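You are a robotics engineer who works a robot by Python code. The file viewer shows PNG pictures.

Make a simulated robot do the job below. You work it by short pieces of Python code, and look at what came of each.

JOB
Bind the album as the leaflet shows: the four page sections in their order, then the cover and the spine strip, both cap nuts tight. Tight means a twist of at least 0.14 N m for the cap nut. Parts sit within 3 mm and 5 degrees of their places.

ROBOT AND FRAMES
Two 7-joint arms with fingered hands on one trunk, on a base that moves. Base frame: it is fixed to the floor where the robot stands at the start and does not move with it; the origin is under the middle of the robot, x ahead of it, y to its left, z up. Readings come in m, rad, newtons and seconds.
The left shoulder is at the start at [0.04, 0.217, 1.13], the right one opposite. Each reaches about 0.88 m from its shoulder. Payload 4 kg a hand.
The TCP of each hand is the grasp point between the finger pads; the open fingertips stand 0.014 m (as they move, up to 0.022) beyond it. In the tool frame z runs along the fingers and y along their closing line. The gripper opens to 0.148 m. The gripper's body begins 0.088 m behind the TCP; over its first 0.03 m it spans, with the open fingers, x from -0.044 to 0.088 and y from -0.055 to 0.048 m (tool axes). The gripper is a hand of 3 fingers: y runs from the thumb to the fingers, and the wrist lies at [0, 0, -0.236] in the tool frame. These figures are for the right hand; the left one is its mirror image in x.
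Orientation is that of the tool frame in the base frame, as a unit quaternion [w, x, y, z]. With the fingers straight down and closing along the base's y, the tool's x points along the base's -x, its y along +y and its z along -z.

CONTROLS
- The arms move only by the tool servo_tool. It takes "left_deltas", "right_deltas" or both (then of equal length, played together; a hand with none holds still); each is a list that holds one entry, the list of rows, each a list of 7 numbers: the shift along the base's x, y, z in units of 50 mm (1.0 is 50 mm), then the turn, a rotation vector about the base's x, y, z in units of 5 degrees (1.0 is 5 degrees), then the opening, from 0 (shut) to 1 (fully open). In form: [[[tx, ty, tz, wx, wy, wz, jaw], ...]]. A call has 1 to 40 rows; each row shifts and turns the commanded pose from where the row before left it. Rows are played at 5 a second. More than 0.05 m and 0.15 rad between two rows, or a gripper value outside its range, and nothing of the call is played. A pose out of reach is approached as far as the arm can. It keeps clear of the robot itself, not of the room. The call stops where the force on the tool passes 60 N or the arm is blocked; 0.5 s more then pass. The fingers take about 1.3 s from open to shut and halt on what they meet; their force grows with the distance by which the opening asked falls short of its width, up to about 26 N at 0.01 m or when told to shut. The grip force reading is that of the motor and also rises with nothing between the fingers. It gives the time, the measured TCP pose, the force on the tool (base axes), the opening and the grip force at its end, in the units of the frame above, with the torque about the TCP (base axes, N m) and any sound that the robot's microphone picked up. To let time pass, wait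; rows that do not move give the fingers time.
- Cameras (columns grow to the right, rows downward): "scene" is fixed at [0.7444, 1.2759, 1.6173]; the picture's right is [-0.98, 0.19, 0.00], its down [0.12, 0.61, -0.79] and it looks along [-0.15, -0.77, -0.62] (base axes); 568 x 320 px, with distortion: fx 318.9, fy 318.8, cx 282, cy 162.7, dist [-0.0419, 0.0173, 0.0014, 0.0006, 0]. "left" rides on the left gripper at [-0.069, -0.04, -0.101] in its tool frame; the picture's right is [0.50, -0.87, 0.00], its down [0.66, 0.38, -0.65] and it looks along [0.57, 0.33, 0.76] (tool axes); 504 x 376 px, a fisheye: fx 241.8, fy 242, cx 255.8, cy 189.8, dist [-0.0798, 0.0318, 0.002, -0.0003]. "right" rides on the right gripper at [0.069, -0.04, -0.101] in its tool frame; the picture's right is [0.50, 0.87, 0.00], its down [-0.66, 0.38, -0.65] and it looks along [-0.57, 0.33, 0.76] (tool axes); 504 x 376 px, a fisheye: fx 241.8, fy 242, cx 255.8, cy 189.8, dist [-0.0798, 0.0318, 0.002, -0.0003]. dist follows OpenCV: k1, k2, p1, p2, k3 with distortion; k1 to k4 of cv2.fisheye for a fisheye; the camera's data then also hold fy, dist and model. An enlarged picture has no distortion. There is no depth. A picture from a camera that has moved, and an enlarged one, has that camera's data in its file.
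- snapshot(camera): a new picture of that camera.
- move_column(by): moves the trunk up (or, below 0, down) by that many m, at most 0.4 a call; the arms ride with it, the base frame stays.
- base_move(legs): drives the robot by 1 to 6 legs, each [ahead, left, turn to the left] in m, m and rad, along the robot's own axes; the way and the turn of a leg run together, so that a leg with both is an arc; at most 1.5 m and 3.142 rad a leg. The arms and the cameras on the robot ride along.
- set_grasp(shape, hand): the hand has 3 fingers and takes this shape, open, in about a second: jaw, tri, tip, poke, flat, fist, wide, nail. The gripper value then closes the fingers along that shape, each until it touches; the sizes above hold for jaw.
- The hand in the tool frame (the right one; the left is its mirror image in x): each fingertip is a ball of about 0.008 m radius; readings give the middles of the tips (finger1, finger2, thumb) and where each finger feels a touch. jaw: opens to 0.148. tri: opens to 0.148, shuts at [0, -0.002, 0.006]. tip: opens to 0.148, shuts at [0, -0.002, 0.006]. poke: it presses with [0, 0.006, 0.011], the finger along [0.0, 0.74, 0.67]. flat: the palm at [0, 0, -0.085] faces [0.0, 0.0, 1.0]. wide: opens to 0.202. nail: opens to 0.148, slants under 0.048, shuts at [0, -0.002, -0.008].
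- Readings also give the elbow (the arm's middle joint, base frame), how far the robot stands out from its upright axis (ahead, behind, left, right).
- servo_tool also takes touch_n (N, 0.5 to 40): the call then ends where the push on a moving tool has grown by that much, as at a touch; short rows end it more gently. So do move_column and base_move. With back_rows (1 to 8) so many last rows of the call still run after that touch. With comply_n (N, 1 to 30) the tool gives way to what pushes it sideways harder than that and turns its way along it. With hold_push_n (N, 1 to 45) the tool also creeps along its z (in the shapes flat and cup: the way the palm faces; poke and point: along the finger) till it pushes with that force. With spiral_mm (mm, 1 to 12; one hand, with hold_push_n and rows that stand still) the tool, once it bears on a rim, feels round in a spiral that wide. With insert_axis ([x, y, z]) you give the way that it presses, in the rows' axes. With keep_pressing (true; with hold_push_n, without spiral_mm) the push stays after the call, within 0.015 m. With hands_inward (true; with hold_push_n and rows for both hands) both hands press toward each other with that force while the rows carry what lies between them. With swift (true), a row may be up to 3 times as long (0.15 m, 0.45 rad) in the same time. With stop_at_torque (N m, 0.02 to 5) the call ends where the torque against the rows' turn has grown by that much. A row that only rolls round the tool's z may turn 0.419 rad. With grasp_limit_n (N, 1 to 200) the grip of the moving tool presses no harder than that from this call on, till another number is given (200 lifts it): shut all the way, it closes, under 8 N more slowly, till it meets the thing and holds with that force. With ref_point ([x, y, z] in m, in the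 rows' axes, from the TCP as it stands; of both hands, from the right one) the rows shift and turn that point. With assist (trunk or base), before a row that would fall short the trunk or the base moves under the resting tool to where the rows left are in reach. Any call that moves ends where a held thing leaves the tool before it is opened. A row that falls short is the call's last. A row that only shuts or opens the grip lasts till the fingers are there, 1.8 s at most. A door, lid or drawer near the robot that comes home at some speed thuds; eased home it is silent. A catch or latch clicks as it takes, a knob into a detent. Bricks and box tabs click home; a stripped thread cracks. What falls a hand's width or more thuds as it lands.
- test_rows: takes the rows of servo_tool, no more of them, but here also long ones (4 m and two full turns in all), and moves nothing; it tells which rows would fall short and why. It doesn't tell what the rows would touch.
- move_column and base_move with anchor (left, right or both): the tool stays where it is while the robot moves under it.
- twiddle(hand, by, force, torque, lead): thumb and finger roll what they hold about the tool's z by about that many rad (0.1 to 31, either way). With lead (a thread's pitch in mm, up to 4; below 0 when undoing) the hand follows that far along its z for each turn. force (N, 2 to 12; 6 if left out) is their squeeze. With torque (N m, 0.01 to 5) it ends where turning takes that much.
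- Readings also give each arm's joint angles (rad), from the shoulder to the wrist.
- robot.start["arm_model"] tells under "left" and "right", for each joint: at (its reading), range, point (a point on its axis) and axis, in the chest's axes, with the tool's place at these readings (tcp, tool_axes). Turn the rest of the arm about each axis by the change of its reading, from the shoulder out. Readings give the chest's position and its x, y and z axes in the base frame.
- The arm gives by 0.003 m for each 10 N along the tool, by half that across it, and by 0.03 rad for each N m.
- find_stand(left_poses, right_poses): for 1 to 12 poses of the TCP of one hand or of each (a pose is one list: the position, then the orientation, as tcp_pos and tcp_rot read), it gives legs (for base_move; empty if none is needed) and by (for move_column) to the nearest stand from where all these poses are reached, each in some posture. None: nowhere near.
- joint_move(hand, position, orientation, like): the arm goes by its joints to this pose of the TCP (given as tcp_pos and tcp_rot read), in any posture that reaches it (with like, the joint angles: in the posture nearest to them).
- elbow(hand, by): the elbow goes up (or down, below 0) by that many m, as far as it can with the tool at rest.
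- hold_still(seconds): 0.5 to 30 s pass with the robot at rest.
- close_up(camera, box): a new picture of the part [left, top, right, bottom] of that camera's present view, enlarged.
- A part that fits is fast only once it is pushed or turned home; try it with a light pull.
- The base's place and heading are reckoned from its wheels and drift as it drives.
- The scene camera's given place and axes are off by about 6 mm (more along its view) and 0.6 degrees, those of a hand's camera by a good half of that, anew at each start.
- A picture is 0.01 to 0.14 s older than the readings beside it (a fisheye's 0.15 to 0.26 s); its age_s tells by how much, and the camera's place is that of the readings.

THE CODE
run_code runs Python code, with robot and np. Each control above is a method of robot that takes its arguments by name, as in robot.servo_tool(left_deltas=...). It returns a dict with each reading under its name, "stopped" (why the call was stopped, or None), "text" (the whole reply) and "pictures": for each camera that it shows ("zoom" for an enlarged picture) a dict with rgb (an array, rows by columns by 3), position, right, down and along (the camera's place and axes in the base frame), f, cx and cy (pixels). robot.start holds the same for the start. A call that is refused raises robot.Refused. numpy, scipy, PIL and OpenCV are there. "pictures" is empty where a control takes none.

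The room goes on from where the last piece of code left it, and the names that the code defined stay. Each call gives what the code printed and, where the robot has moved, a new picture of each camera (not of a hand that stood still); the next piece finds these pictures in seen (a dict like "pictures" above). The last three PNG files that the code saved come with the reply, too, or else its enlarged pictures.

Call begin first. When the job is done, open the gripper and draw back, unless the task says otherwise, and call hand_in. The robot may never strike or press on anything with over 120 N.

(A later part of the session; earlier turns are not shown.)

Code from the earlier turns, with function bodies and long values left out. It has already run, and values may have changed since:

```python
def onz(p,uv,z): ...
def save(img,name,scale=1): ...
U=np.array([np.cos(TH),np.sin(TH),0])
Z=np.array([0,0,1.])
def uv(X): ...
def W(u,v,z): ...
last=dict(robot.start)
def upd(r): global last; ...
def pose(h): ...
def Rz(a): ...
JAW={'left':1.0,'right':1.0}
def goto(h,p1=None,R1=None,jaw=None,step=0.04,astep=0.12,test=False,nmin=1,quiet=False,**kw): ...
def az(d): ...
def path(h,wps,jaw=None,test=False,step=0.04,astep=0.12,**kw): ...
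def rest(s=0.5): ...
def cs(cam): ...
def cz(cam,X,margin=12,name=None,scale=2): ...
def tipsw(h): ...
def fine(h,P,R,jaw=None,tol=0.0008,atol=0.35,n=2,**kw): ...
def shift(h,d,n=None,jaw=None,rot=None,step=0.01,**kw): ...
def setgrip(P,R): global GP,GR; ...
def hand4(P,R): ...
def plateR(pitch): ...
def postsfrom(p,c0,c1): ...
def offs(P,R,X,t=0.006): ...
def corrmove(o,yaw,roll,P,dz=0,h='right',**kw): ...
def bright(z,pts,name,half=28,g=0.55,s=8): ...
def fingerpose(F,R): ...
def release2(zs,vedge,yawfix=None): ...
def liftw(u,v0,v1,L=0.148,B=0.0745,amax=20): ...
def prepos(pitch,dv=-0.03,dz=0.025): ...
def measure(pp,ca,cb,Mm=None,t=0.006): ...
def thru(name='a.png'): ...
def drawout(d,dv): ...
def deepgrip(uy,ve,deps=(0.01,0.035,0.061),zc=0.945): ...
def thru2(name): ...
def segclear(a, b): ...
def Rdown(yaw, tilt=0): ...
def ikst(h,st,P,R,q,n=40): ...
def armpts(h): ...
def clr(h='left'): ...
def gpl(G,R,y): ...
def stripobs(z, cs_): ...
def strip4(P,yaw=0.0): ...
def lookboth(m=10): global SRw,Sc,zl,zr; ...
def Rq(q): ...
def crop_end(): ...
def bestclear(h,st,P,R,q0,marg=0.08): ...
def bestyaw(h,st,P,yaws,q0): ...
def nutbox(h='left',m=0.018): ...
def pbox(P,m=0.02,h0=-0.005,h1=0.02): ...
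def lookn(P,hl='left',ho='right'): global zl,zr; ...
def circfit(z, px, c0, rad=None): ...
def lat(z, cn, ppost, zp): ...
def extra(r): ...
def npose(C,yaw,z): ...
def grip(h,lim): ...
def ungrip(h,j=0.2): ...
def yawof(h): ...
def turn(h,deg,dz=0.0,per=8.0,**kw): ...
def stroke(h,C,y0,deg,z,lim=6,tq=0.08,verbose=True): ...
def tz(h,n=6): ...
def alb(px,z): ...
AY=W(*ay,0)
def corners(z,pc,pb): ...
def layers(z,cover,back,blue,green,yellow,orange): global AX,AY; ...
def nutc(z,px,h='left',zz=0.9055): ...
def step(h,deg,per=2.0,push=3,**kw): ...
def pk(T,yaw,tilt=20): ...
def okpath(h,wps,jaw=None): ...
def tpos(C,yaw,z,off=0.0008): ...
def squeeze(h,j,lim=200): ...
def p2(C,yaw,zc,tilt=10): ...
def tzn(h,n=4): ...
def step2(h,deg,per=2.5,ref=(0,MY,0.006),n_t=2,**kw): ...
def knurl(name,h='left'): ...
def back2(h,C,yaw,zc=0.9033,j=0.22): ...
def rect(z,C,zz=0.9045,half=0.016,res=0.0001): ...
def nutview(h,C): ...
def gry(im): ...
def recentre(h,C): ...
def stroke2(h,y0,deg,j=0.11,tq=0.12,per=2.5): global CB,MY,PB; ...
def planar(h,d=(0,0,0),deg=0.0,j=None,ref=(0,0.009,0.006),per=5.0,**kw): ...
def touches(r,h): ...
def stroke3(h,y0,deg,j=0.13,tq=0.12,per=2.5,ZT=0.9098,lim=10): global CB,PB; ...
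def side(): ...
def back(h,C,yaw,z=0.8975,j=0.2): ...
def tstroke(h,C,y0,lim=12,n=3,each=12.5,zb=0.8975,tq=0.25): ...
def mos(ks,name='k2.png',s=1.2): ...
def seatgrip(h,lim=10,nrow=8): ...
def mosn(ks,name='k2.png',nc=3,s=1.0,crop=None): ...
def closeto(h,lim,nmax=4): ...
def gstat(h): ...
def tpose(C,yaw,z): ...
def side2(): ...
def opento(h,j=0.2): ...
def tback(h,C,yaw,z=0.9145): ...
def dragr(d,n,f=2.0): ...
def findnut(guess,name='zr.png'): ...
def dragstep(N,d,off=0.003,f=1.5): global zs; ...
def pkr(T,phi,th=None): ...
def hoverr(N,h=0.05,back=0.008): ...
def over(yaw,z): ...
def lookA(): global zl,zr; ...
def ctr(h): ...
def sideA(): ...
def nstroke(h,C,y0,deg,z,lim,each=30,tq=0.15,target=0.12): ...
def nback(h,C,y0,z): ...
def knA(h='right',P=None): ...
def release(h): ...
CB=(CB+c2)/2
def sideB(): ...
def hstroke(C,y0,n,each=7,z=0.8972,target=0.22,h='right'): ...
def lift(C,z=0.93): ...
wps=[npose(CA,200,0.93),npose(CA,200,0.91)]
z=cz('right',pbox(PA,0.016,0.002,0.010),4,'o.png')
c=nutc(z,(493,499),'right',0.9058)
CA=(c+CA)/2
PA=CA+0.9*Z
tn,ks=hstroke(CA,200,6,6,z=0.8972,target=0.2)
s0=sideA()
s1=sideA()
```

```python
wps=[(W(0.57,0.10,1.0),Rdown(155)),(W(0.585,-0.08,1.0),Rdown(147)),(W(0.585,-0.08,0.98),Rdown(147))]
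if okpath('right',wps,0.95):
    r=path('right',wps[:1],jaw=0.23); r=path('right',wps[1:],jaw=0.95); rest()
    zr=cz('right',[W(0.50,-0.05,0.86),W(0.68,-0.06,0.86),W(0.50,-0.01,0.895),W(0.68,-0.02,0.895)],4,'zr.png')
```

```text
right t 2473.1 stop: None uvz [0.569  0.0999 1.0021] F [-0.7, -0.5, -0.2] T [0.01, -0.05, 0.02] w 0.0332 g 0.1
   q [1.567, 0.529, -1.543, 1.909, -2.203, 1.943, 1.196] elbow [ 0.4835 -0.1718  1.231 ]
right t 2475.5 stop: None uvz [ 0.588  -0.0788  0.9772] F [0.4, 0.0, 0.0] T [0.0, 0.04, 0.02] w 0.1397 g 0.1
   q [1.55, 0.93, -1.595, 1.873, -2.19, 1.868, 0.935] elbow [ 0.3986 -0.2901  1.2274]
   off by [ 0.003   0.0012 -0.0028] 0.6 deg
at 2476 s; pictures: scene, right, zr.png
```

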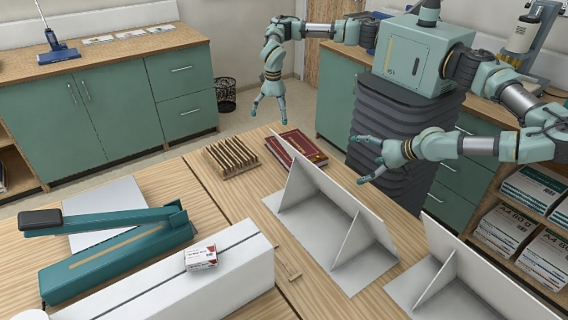

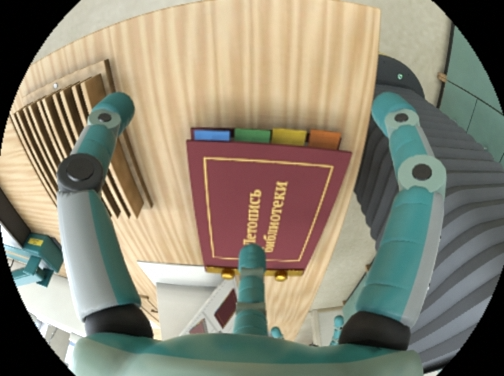

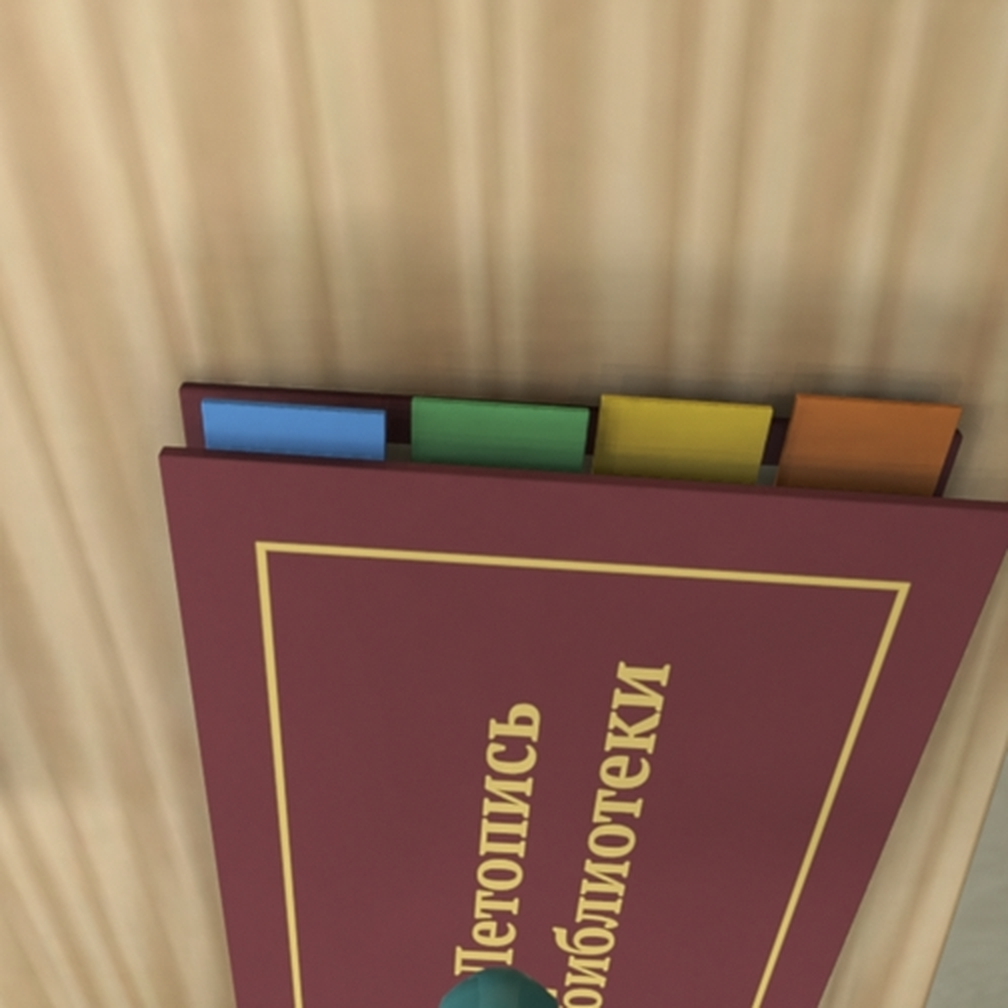

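```python
zr=cz('right',[W(0.495,-0.04,0.86),W(0.675,-0.05,0.86),W(0.49,-0.02,0.895),W(0.675,-0.03,0.895)],6,'zr.png')
```

```text
at 2476 s; pictures: zr.png
```

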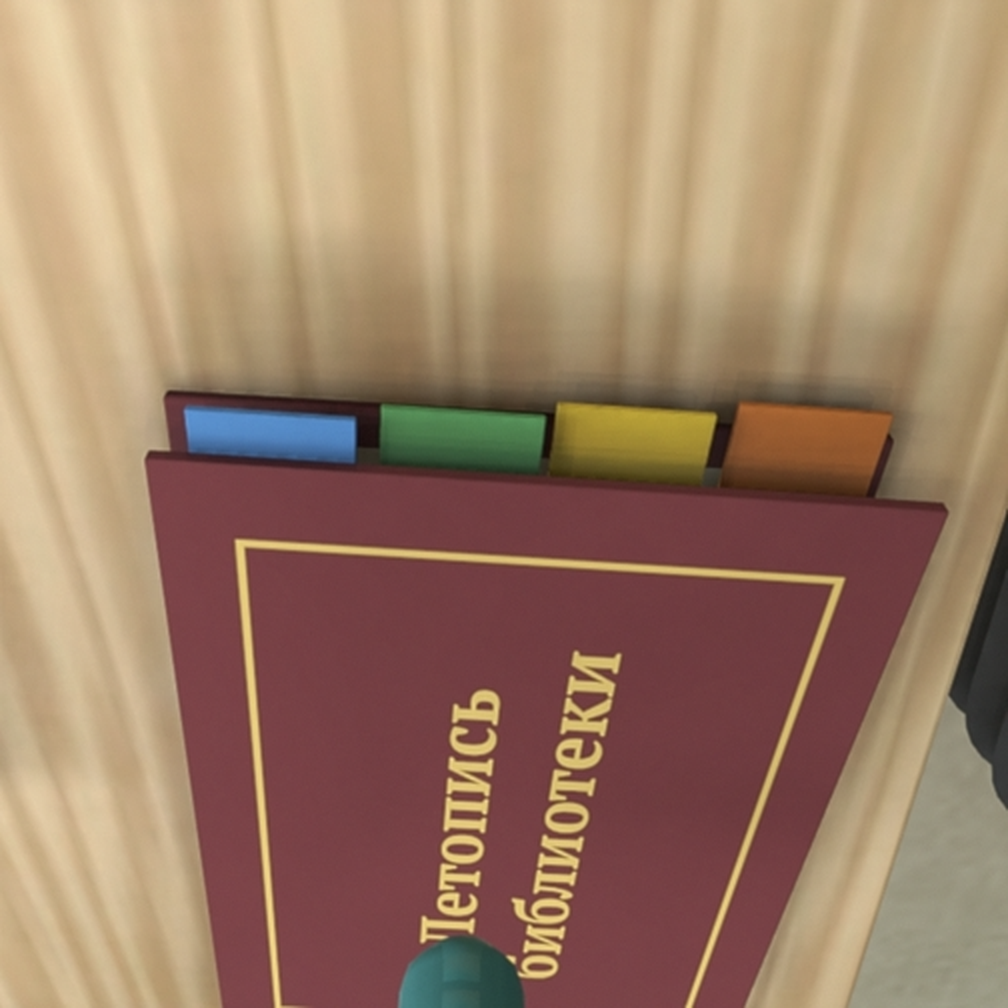

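```python
cv,bk=layers(zr,[(145,459),(948,511)],[(164,398),(893,441)],[(184,410),(357,420)],[(380,408),(546,418)],[(556,406),(717,415)],[(739,406),(892,415)])
print('back',uv(bk).round(4))
ctrA=(CA+CB)/2; print('posts mid',uv(ctrA),'album centre',uv((bk.mean(0)+0.105*AY)))
```

```text
cover [[0.6491, -0.0573, 0.892], [0.495, -0.0389, 0.892]] len 0.1552 yaw -6.82 back len 0.1547 yaw -6.27
cover off -2.7 -0.5
blue off -3.9 -9.0 w 32.3
green off -3.1 -9.0 w 32.2
yellow off -0.6 -9.1 w 32.3
orange off -1.5 -8.9 w 31.9
back [[ 0.6517 -0.0564  0.8645]
 [ 0.4979 -0.0394  0.8645]]
posts mid [0.5971 0.1672 0.    ] album centre [0.5872 0.0564 0.8645]
at 2476 s; pictures: none, as the robot has not moved
```

```python
s_now=cs('scene'); s0_=robot.start['pictures']['scene']['rgb']
a=s0_[110:200,190:350]; b=s_now['rgb'][110:200,190:350]
save(np.concatenate([a,b],0),'cmp.png',6)
d=np.abs(s0_.astype(int)-s_now['rgb'].astype(int)).sum(2); save(np.clip(d*1.5,0,255)[...,None].repeat(3,2),'diff.png',2)
```

```text
at 2476 s; pictures: cmp.png, diff.png
```

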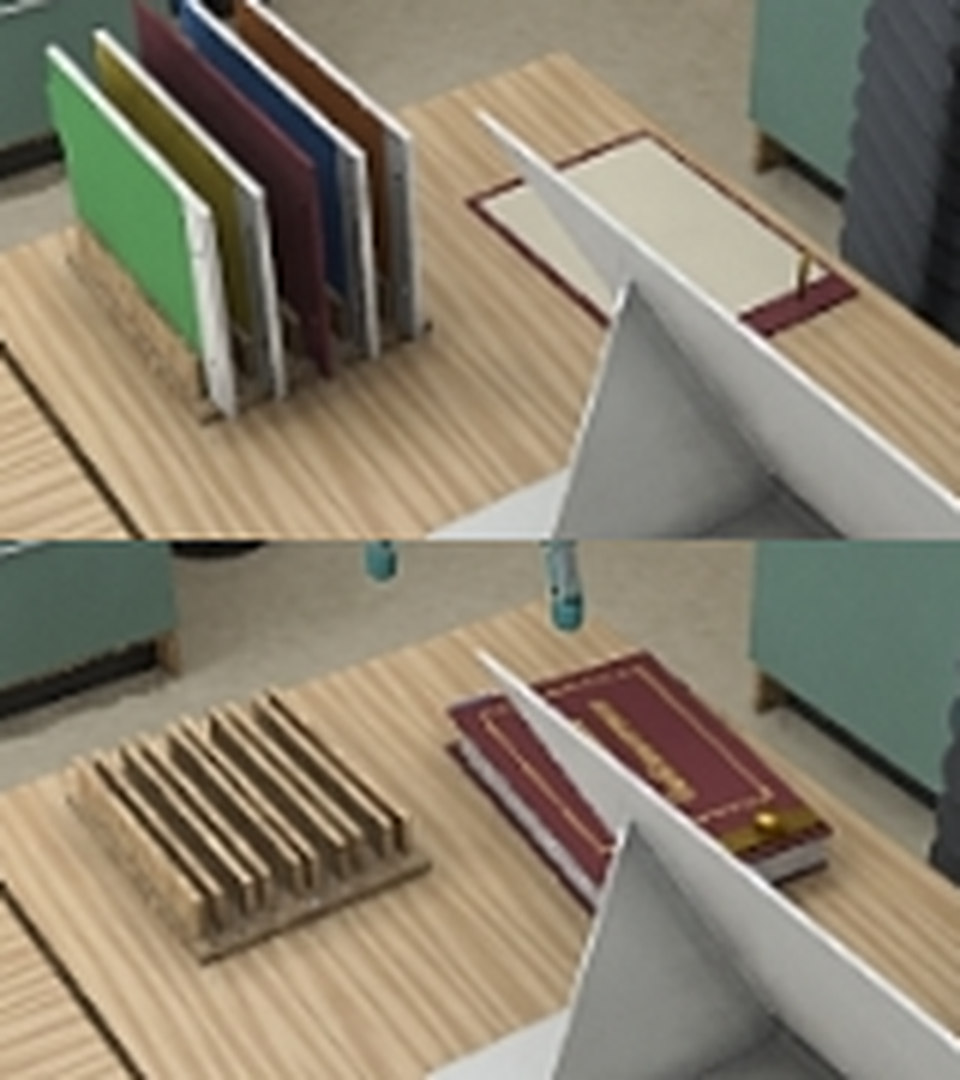

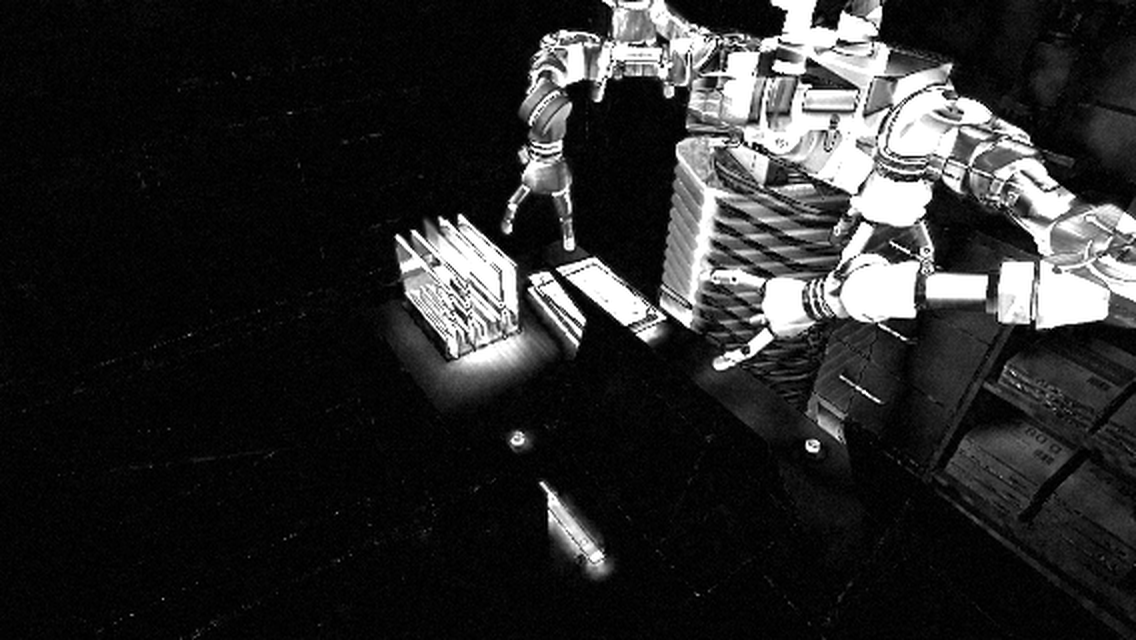

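```python
def sp(x,y): return ((x+0.5)/6-0.5+190,(y+0.5)/6-0.5+110)
P0=onz(s_now,[sp(467,203),sp(857,292)],0.864); P1=onz(s_now,[sp(445,208),sp(828,324)],0.864)
print(uv(P0),uv(P1)); print('centre',uv(P0.mean(0)),uv(P1.mean(0)),'shift',uv(P1.mean(0)-P0.mean(0)))
ang=lambda P:np.degrees(np.arctan2(*uv(P[1]-P[0])[[1,0]])); print(ang(P0),ang(P1))
```

```text
[[ 0.6275 -0.0533  0.864 ]
 [ 0.4723  0.1744  0.864 ]] [[ 0.6432 -0.0567  0.864 ]
 [ 0.5098  0.1893  0.864 ]]
centre [0.5499 0.0605 0.864 ] [0.5765 0.0663 0.864 ] shift [ 0.0266  0.0057 -0.    ]
124.26451894601554 118.45439389307553
at 2476 s; pictures: none, as the robot has not moved
```

```python
r=goto('right',W(0.60,-0.03,1.03),Rdown(170),step=0.02)
assert not r['stopped']
r=upd(robot.set_grasp(shape='poke',hand='right')); JAW['right']=0.0
upd(robot.servo_tool(right_deltas=[[[0,0,0,0,0,0,0.0]]*3]))
wps=[pk(W(0.69,0.085,0.98),180,15),pk(W(0.69,0.09,0.91),180,15)]
if okpath('right',wps):
    r=path('right',wps,step=0.02,astep=0.08); fine('right',*wps[-1]); clr('right'); print(uv(tipsw('right')))
    zl=cz('left',pbox(W(0.68,0.09,0.9),0.08,-0.04,0.1),4,'zl.png')
```

```text
right t 2477.3 stop: None uvz [ 0.5973 -0.03    1.0287] F [0.2, -0.3, 0.2] T [-0.02, -0.02, -0.02] w 0.1397 g 0.0
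right t 2483.4 stop: None uvz [0.6935 0.0891 0.9179] F [-0.8, 0.5, -0.3] T [-0.01, 0.0, 0.03] w 0.0001 g 0.1
   q [1.501, 0.208, -1.758, 0.867, -1.958, 1.92, 0.037] elbow [ 0.516  -0.0597  1.2053]
right at [0.6915 0.0888 0.9178] err mm [-0.9 -1.2  1.2] deg [0.33 0.2  0.11] F [0.3, 0.9, -0.1]
elbow [ 0.518 -0.059  1.199] wrist [0.752 0.087 1.146] clear fore 0.13 hand 0.122 upper 0.383
[[0.6914 0.071  0.9513]
 [0.6901 0.1045 0.9513]
 [0.69   0.0886 0.9119]]
at 2487 s; pictures: scene, right, zl.png
```

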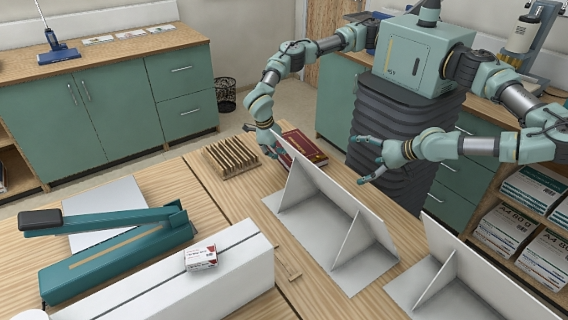

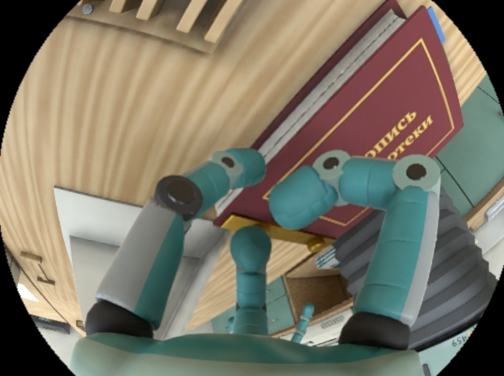

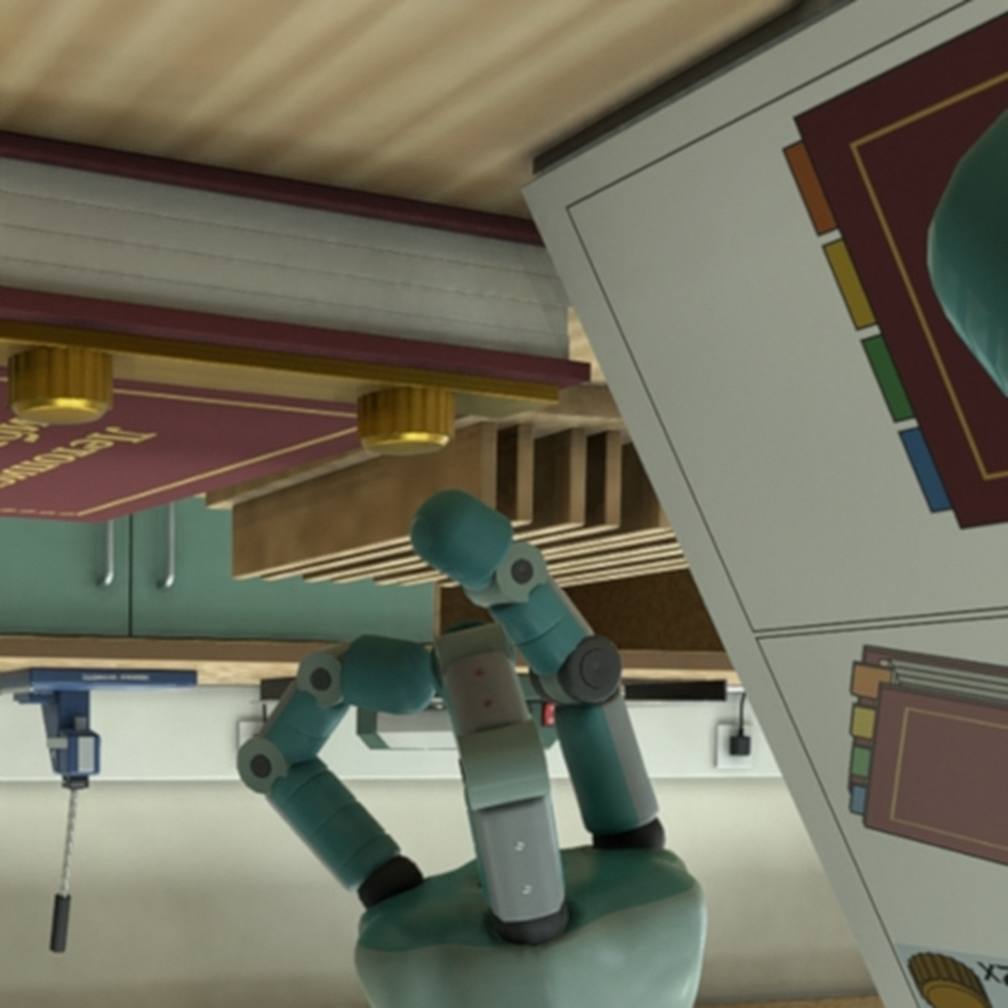

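```python
r=goto('right',*pk(W(0.69,0.09,0.878),180,15),step=0.008,touch_n=3)
if not r['stopped']:
    r=shift('right',-0.039*U,n=20,touch_n=9); rest(); print(uv(tipsw('right')[2]),uv(last['right_mean force']))
    r=shift('right',0.012*U,n=4); r=shift('right',[0,0,0.06],n=5)
    zl=cz('left',pbox(W(0.58,0.15,0.88),0.09,-0.02,0.03),4,'zl.png')
    zr=cz('right',[W(0.48,-0.05,0.89),W(0.66,-0.05,0.89),W(0.48,0.19,0.89),W(0.66,0.19,0.89)],4,'zr.png')
```

```text
right t 2488.4 stop: None uvz [0.693  0.0899 0.8857] F [0.4, 0.8, 0.1] T [0.04, 0.01, 0.02] w 0.0001 g 0.0
right t 2492.9 stop: None uvz [0.6545 0.0901 0.8858] F [3.6, 2.3, 0.0] T [0.03, -0.04, -0.04] w 0.0001 g 0.2
    right_touch: [-, -, [-0.0009, 0.0056, 0.0079]]
[0.653  0.0899 0.8799] [ 3.8439  0.3044 -0.05  ]
right t 2494.7 stop: None uvz [0.6653 0.0887 0.8851] F [0.3, 0.3, -0.4] T [0.0, -0.02, -0.01] w 0.0001 g 0.2
right t 2496.2 stop: None uvz [0.6668 0.0897 0.9449] F [-0.1, 0.9, 0.1] T [0.0, -0.01, 0.01] w 0.0001 g 0.1
at 2496 s; pictures: scene, right, zl.png, zr.png
```

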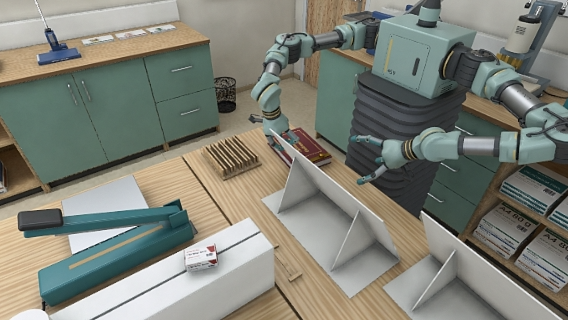

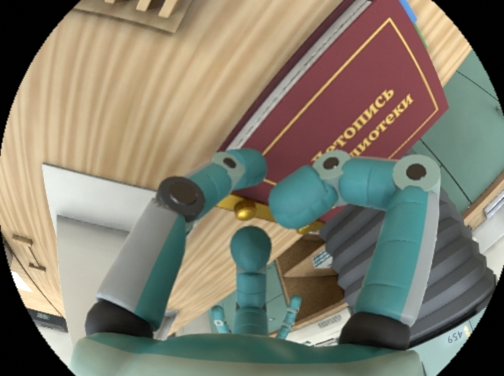

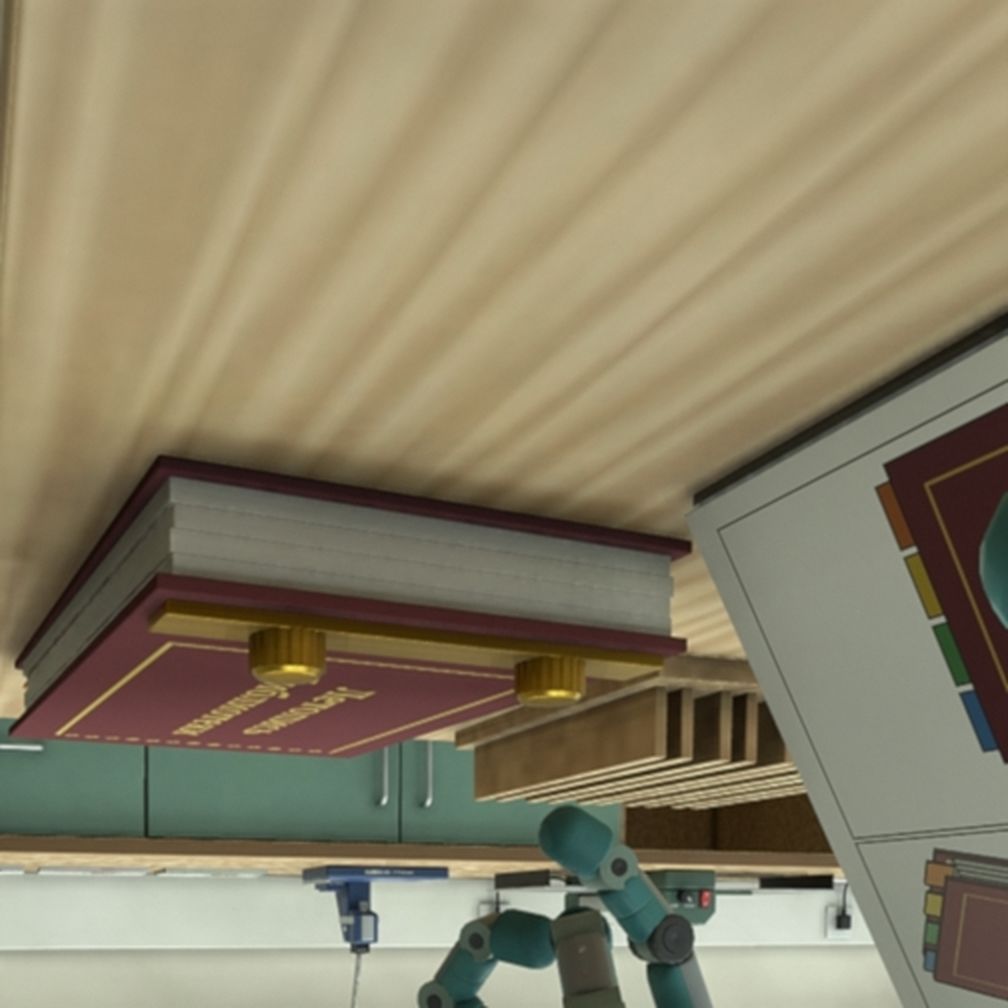

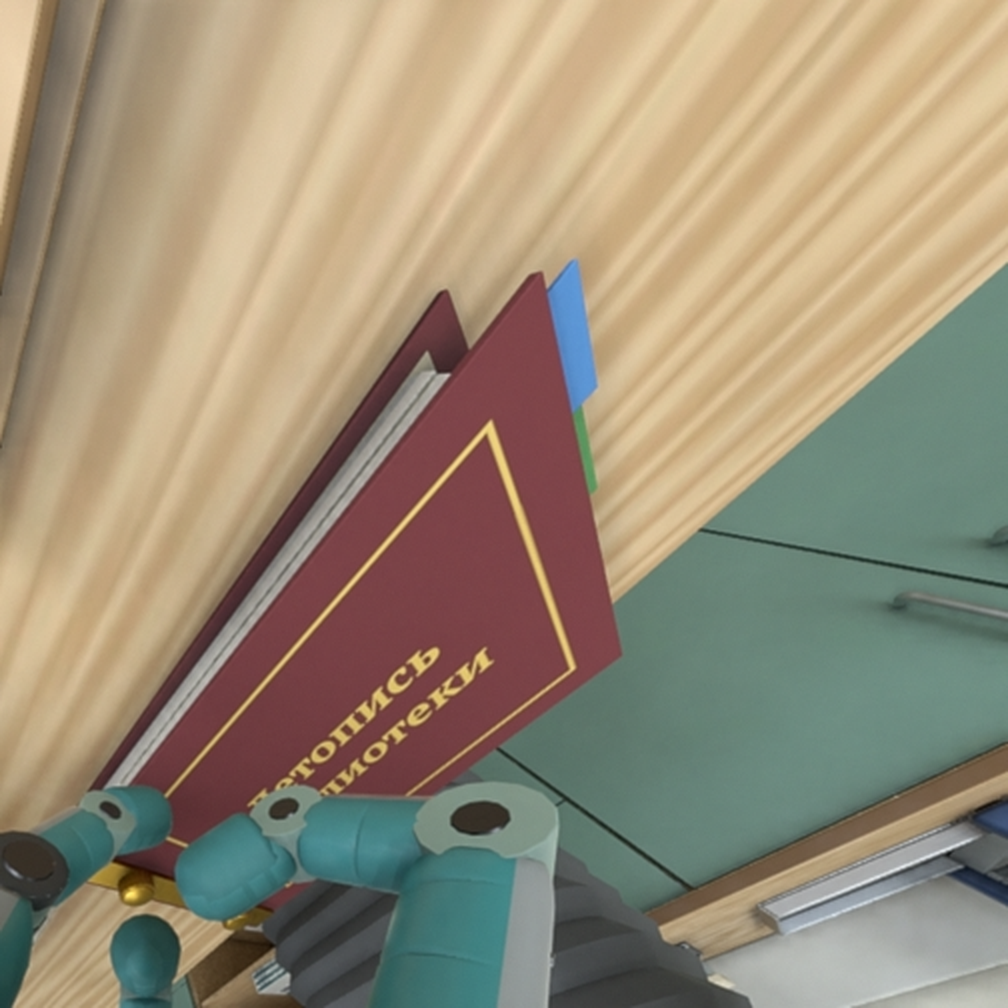

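```python
r=goto('right',W(0.62,0.08,1.0),Rdown(180),step=0.02); assert not r['stopped']
r=upd(robot.set_grasp(shape='nail',hand='right')); JAW['right']=1.0
opento('right',0.21); opento('right',0.21)
r=goto('right',W(0.575,0.135,0.95),Rdown(150),step=0.02); rest()
z=cz('right',[W(0.52,0.15,0.9),W(0.63,0.15,0.9),W(0.52,0.19,0.9),W(0.63,0.19,0.9)],4,'o.png')
```

```text
right t 2497.8 stop: None uvz [0.6204 0.0801 1.0002] F [-0.4, 0.7, -0.5] T [0.02, 0.0, -0.01] w 0.0001 g 0.0
right t 2506.3 stop: None uvz [0.5721 0.1351 0.95  ] F [0.6, 0.4, 1.5] T [-0.03, -0.02, 0.02] w 0.0307 g 0.0
at 2507 s; pictures: scene, right, o.png
```

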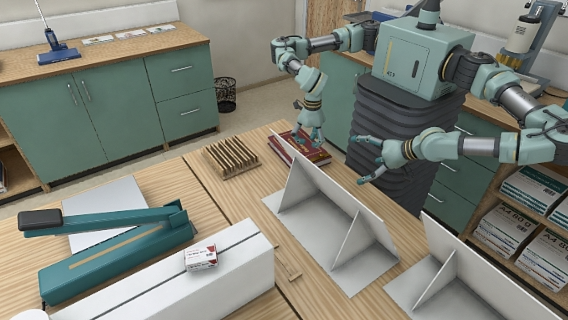

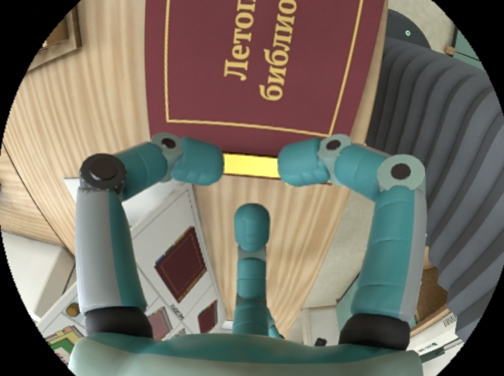

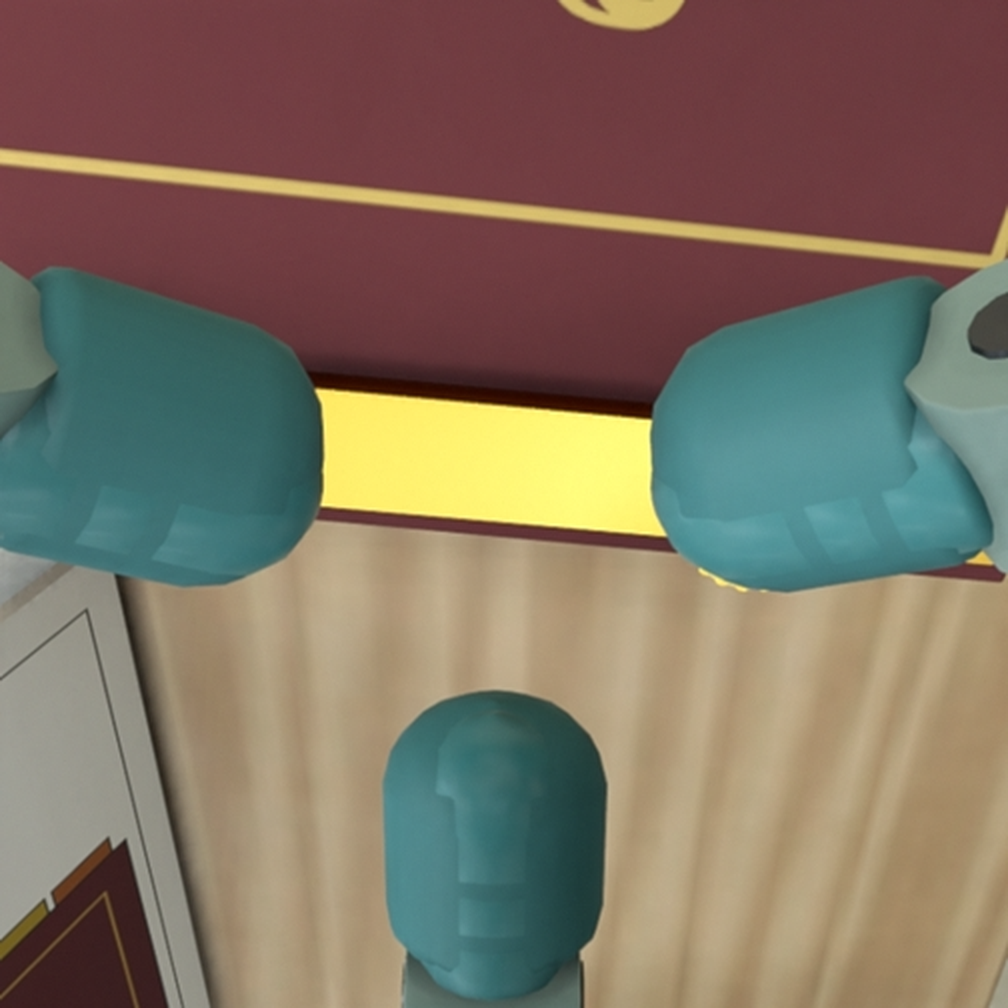

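```python
CA=W(0.534,0.170,0); PA=CA+0.9*Z
goto('right',*npose(CA,130,0.94),step=0.02,quiet=True); goto('right',*npose(CA,130,0.918),step=0.01,quiet=True); rest()
z=cz('right',pbox(PA,0.02,0.002,0.010),4,'o.png')
```

```text
at 2509 s; pictures: scene, right, o.png
```

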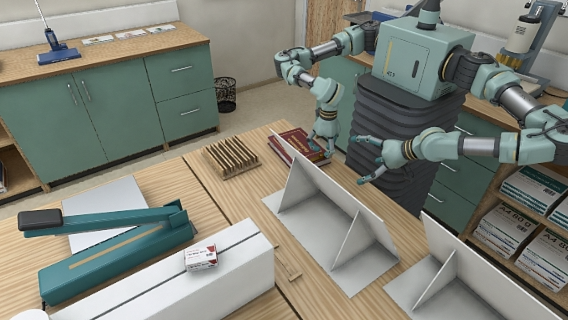

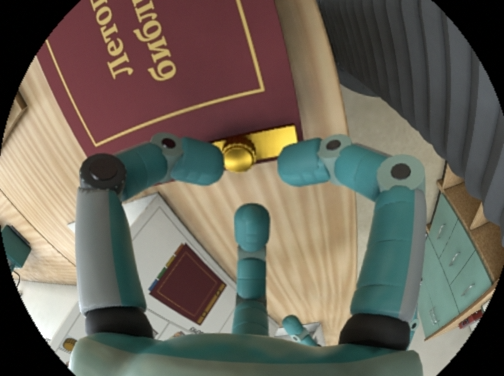

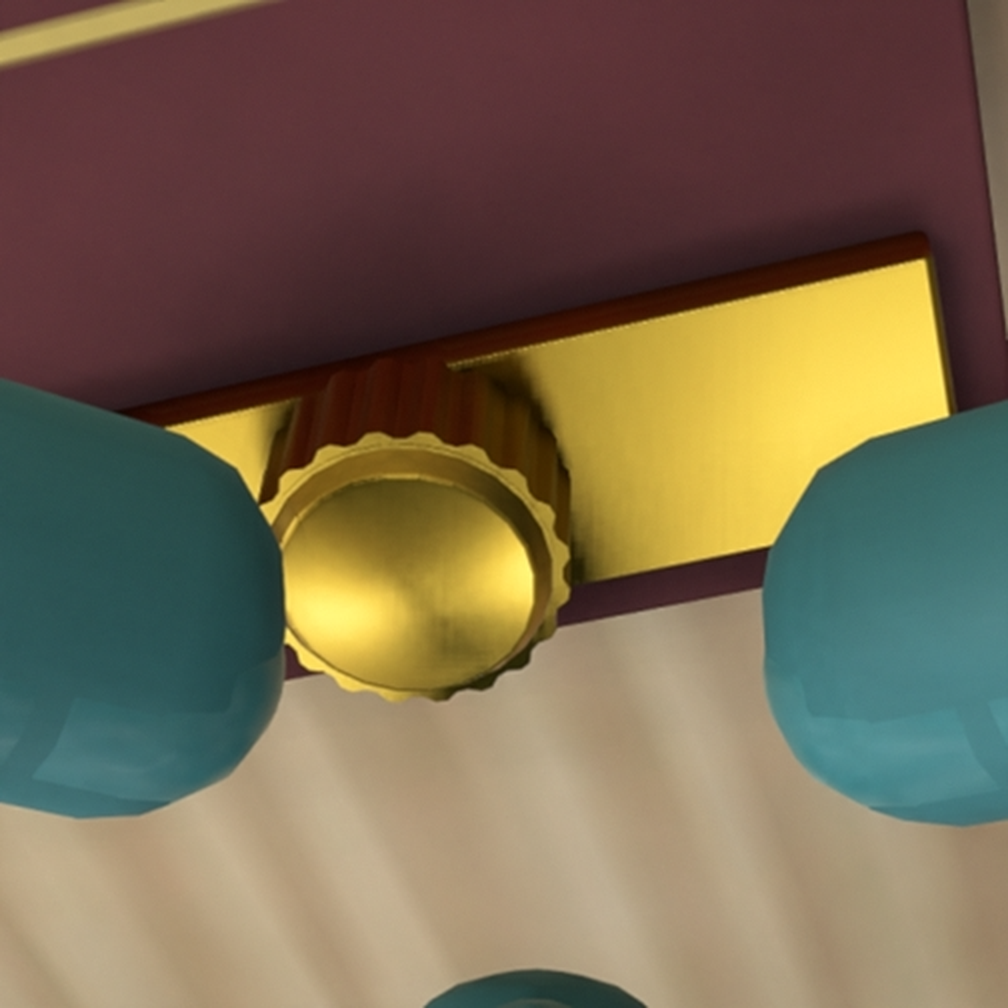

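```python
CA=nutc(z,(406,585),'right',0.9058); PA=CA+0.9*Z
goto('right',*npose(CA,130,0.915),step=0.01,quiet=True); goto('right',*npose(CA,130,0.9005),step=0.005,quiet=True,touch_n=3); fine('right',*npose(CA,130,0.8975))
z=cz('right',pbox(PA,0.012,0.002,0.010),4,'o.png')
closeto('right',10,1); r=closeto('right',26,3); ks=[knA()]
if r['right_width']>0.0122 and abs(uv(r['right_mean force'])[:2]).max()<3.2:
    for i in range(5):
        r,t1,tn=step2('right',20,per=2.5,ref=(-0.0005,-0.0009,0),n_t=3,stop_at_torque=0.35); print('   w',last['right_width'],last['right_finger_force'])
        ks.append(knA())
        if r['stopped'] or last['right_width']<0.011: break
mosn(ks[-6:],nc=3,s=0.95)
```

```text
nut centre [0.5414 0.171  0.    ]
right at [0.5398 0.1724 0.8968] err mm [-0.8  0.5 -0.7] deg [ 0.1   0.13 -0.12] F [-0.7, 0.3, -0.4]
grip w 0.0163 g 6.9 z 0.897 F [-0.3  0.2  0.2] Tz -0.02 [[8.0, 3.8, -6.8], [-7.7, 4.5, -6.9], [1.0, -11.1, -7.2]] [[13.0, 8.1, -9.1], [-12.1, 6.7, -10.0], [-0.2, -17.3, -8.8]]
grip w 0.0157 g 18.3 z 0.8969 F [ 0.4 -0.4 -0.2] Tz 0.02 [[8.4, 4.5, -4.7], [-7.5, 3.8, -4.0], [1.9, -10.7, -3.9]] [[13.0, 8.1, -9.1], [-11.2, 7.6, -9.1], [-0.2, -15.4, -8.8]]
yaw 149.6 z 0.8974 F [ 1.8 -0.8  1.4] Tz -0.13 -0.123 nut -0.123 tips [[12.6, 9.2, -8.1], [-10.5, 6.8, -7.9]] touch [[8.9, 4.5, -2.6], [-7.6, 5.0, -3.6], [0.3, -10.0, -3.4]] None []
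   w 0.0143 26.2
yaw 169.7 z 0.8971 F [-1.4 -1.1  0.6] Tz -0.13 -0.1 nut -0.099 tips [[12.6, 8.7, -8.3], [-9.9, 9.0, -9.2]] touch [[8.8, 5.1, -2.4], [-6.5, 4.5, -3.1], [0.6, -10.2, -3.5]] None []
   w 0.0142 26.4
yaw -170.1 z 0.8971 F [-2.6  0.4  4.1] Tz -0.14 -0.087 nut -0.089 tips [[12.7, 7.8, -8.5], [-9.9, 9.0, -9.2]] touch [[8.6, 5.0, -2.7], [-6.8, 4.9, -3.4], [0.2, -9.9, -3.0]] None []
   w 0.0146 25.7
yaw -150.4 z 0.8972 F [-1.9 -0.7  3.4] Tz -0.1 -0.1 nut -0.101 tips [[12.7, 7.8, -8.5], [-10.8, 7.6, -9.2]] touch [[8.9, 3.9, -3.0], [-6.9, 4.4, -2.9], [1.3, -10.2, -3.8]] None []
   w 0.0143 26.0
yaw -130.1 z 0.8973 F [-2.  -0.8  3.2] Tz -0.07 -0.067 nut -0.069 tips [[12.7, 7.8, -8.5], [-10.8, 7.6, -9.2]] touch [[9.5, 4.4, -2.9], [-7.7, 5.4, -2.9], [-0.2, -9.9, -4.4]] None []
   w 0.0144 26.4
at 2542 s; pictures: scene, right, o.png, k2.png
```

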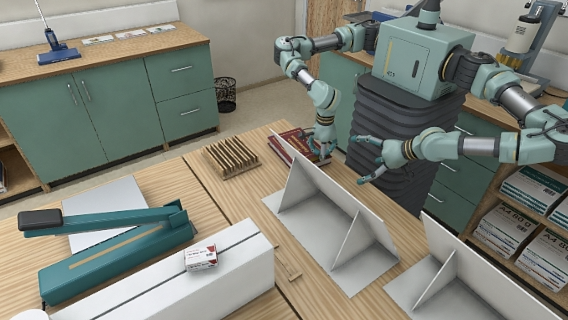

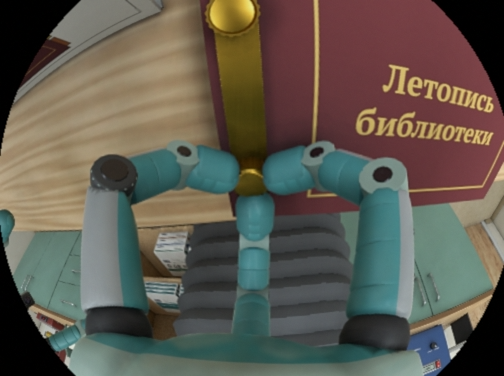

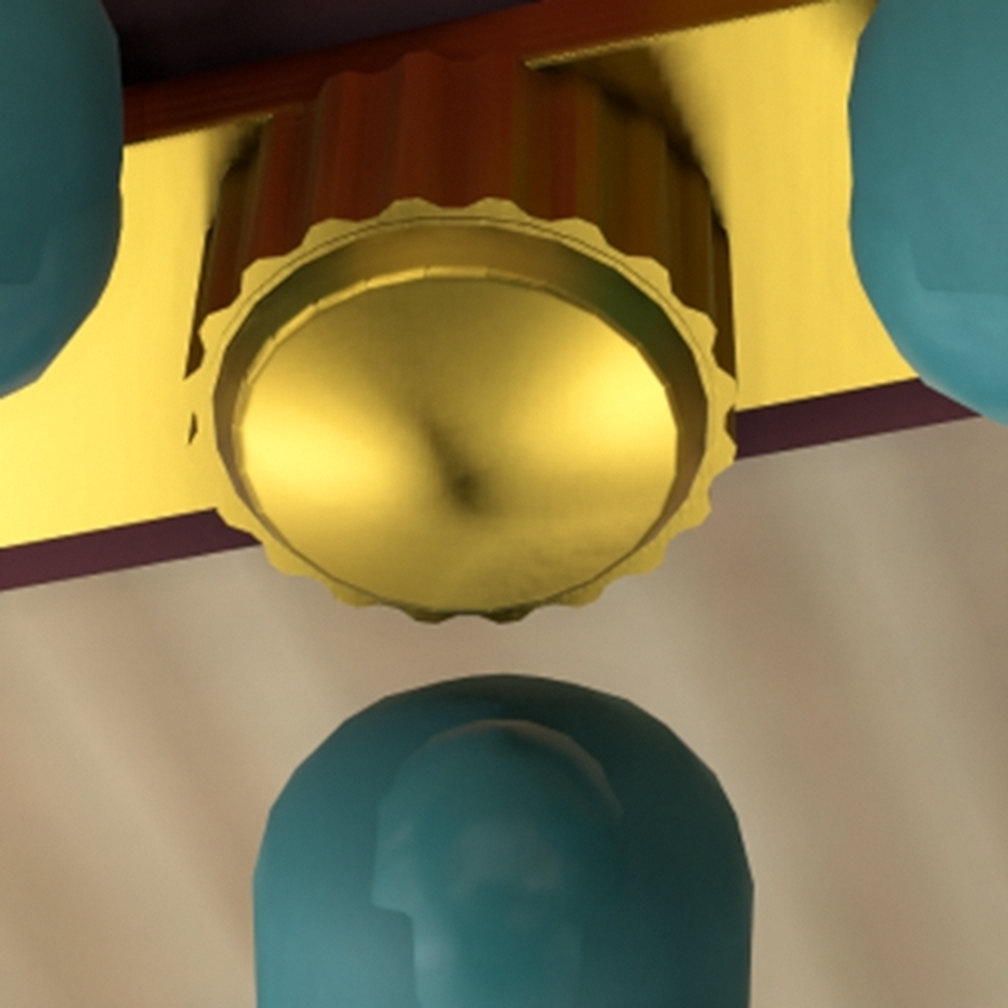

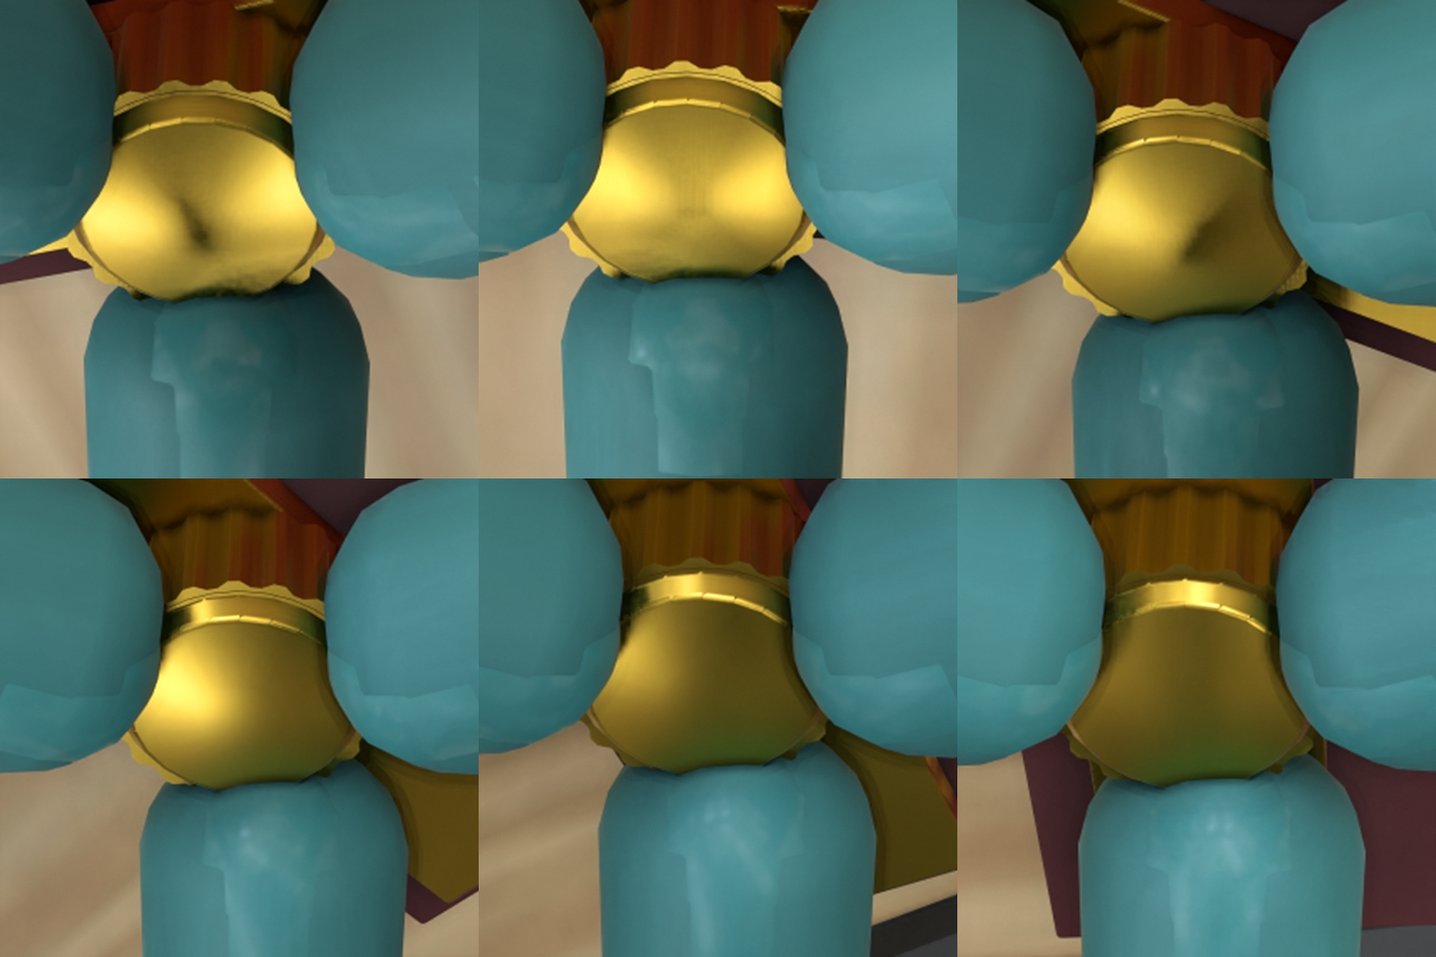

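```python
def swing(C,y0,z=0.8975,h='right'):
    if JAW[h]<0.19: opento(h,0.21); opento(h,0.21)
    ya=yawof(h)%360
    for y in (ya,(ya+y0)/2,y0):
        r=goto(h,*npose(C,y,z+0.003),quiet=True,astep=0.12)
        if r['stopped']: print('STOP',r['stopped']); return None
    return fine(h,*npose(C,y0,z),n=2)
def lstroke(C,y0,deg,each,lim=26,z=0.8975,h='right'):
    if not swing(C,y0,z): return None
    r=closeto(h,10,1)
    if lim>10: r=closeto(h,lim,2)
    if r[h+'_width']<0.0122 or abs(uv(r[h+'_mean force'])[:2]).max()>3.2: print('poor grip'); return None
    for i in range(int(round(deg/each))):
        r,t1,tn=step2(h,each,per=3,ref=(-0.0005,-0.0009,0),n_t=3,stop_at_torque=0.35)
        if r['stopped'] or last[h+'_width']<0.011: return None
    return tn
tn=lstroke(CA,115,135,45,lim=16)
opento('right',0.21); opento('right',0.21); lift(CA,0.925)
CB=CA+0.08*az(-2); PB=CB+0.9*Z
r=path('right',[npose(CA,190,0.93),npose(CA,130,0.93),npose(CB,130,0.93),npose(CB,130,0.918)],step=0.015); rest()
z=cz('right',pbox(PB,0.02,0.002,0.010),4,'o.png'); zl=cz('left',pbox(PB,0.07,-0.02,0.1),4,'zl.png')
```

```text
right at [0.5418 0.1729 0.8957] err mm [ 0.9  0.8 -1.8] deg [ 0.23 -0.23  0.22] F [0.4, 0.1, -0.1]
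grip w 0.0162 g 6.7 z 0.8956 F [-1.9  0.6  0. ] Tz 0.01 [[7.7, 3.6, -5.8], [-7.4, 2.6, -8.4], [-1.7, -14.9, -7.7]] [[11.3, 6.2, -7.8], [-11.0, 5.1, -8.8], [0.2, -19.2, -9.8]]
grip w 0.0158 g 12.2 z 0.8955 F [-1.7  0.7  0.4] Tz 0.0 [[7.5, 2.0, -5.9], [-7.3, 2.2, -6.9], [-0.8, -13.6, -7.8]] [[11.3, 6.2, -7.8], [-11.0, 5.1, -8.8], [0.2, -19.2, -9.8]]
yaw 160.4 z 0.8961 F [-3.5  1.6  0.8] Tz -0.08 -0.063 nut -0.066 tips [[12.0, 8.5, -7.7], [-7.8, 5.7, -9.3]] touch [[7.3, 2.7, -0.8], [-5.4, 0.4, -4.3], [1.4, -13.9, -5.3]] None []
yaw -154.8 z 0.897 F [-1.6 -3.3  0.9] Tz -0.07 -0.043 nut -0.043 tips [[12.0, 8.5, -7.7], [-7.7, 5.6, -8.4]] touch [[10.6, 2.7, -1.4], [-4.1, 0.6, -5.9], [2.9, -14.7, -4.4]] None []
yaw -110.1 z 0.8982 F [ 0.4 -4.7  2.7] Tz 0.0 -0.037 nut -0.037 tips [[12.0, 8.5, -7.7], [-9.1, 4.8, -7.6]] touch [[10.1, 2.0, -2.0], [-3.7, 1.2, -7.1], [3.5, -14.2, -3.7]] None []
right t 2590.2 stop: None uvz [0.6198 0.1678 0.9203] F [-0.2, -0.2, -0.3] T [-0.01, 0.03, -0.01] w 0.0306 g 0.1
   q [1.442, 0.297, -1.587, 1.569, -2.281, 1.843, 1.578] elbow [ 0.5084 -0.091   1.1767]
at 2591 s; pictures: scene, right, o.png, zl.png
```

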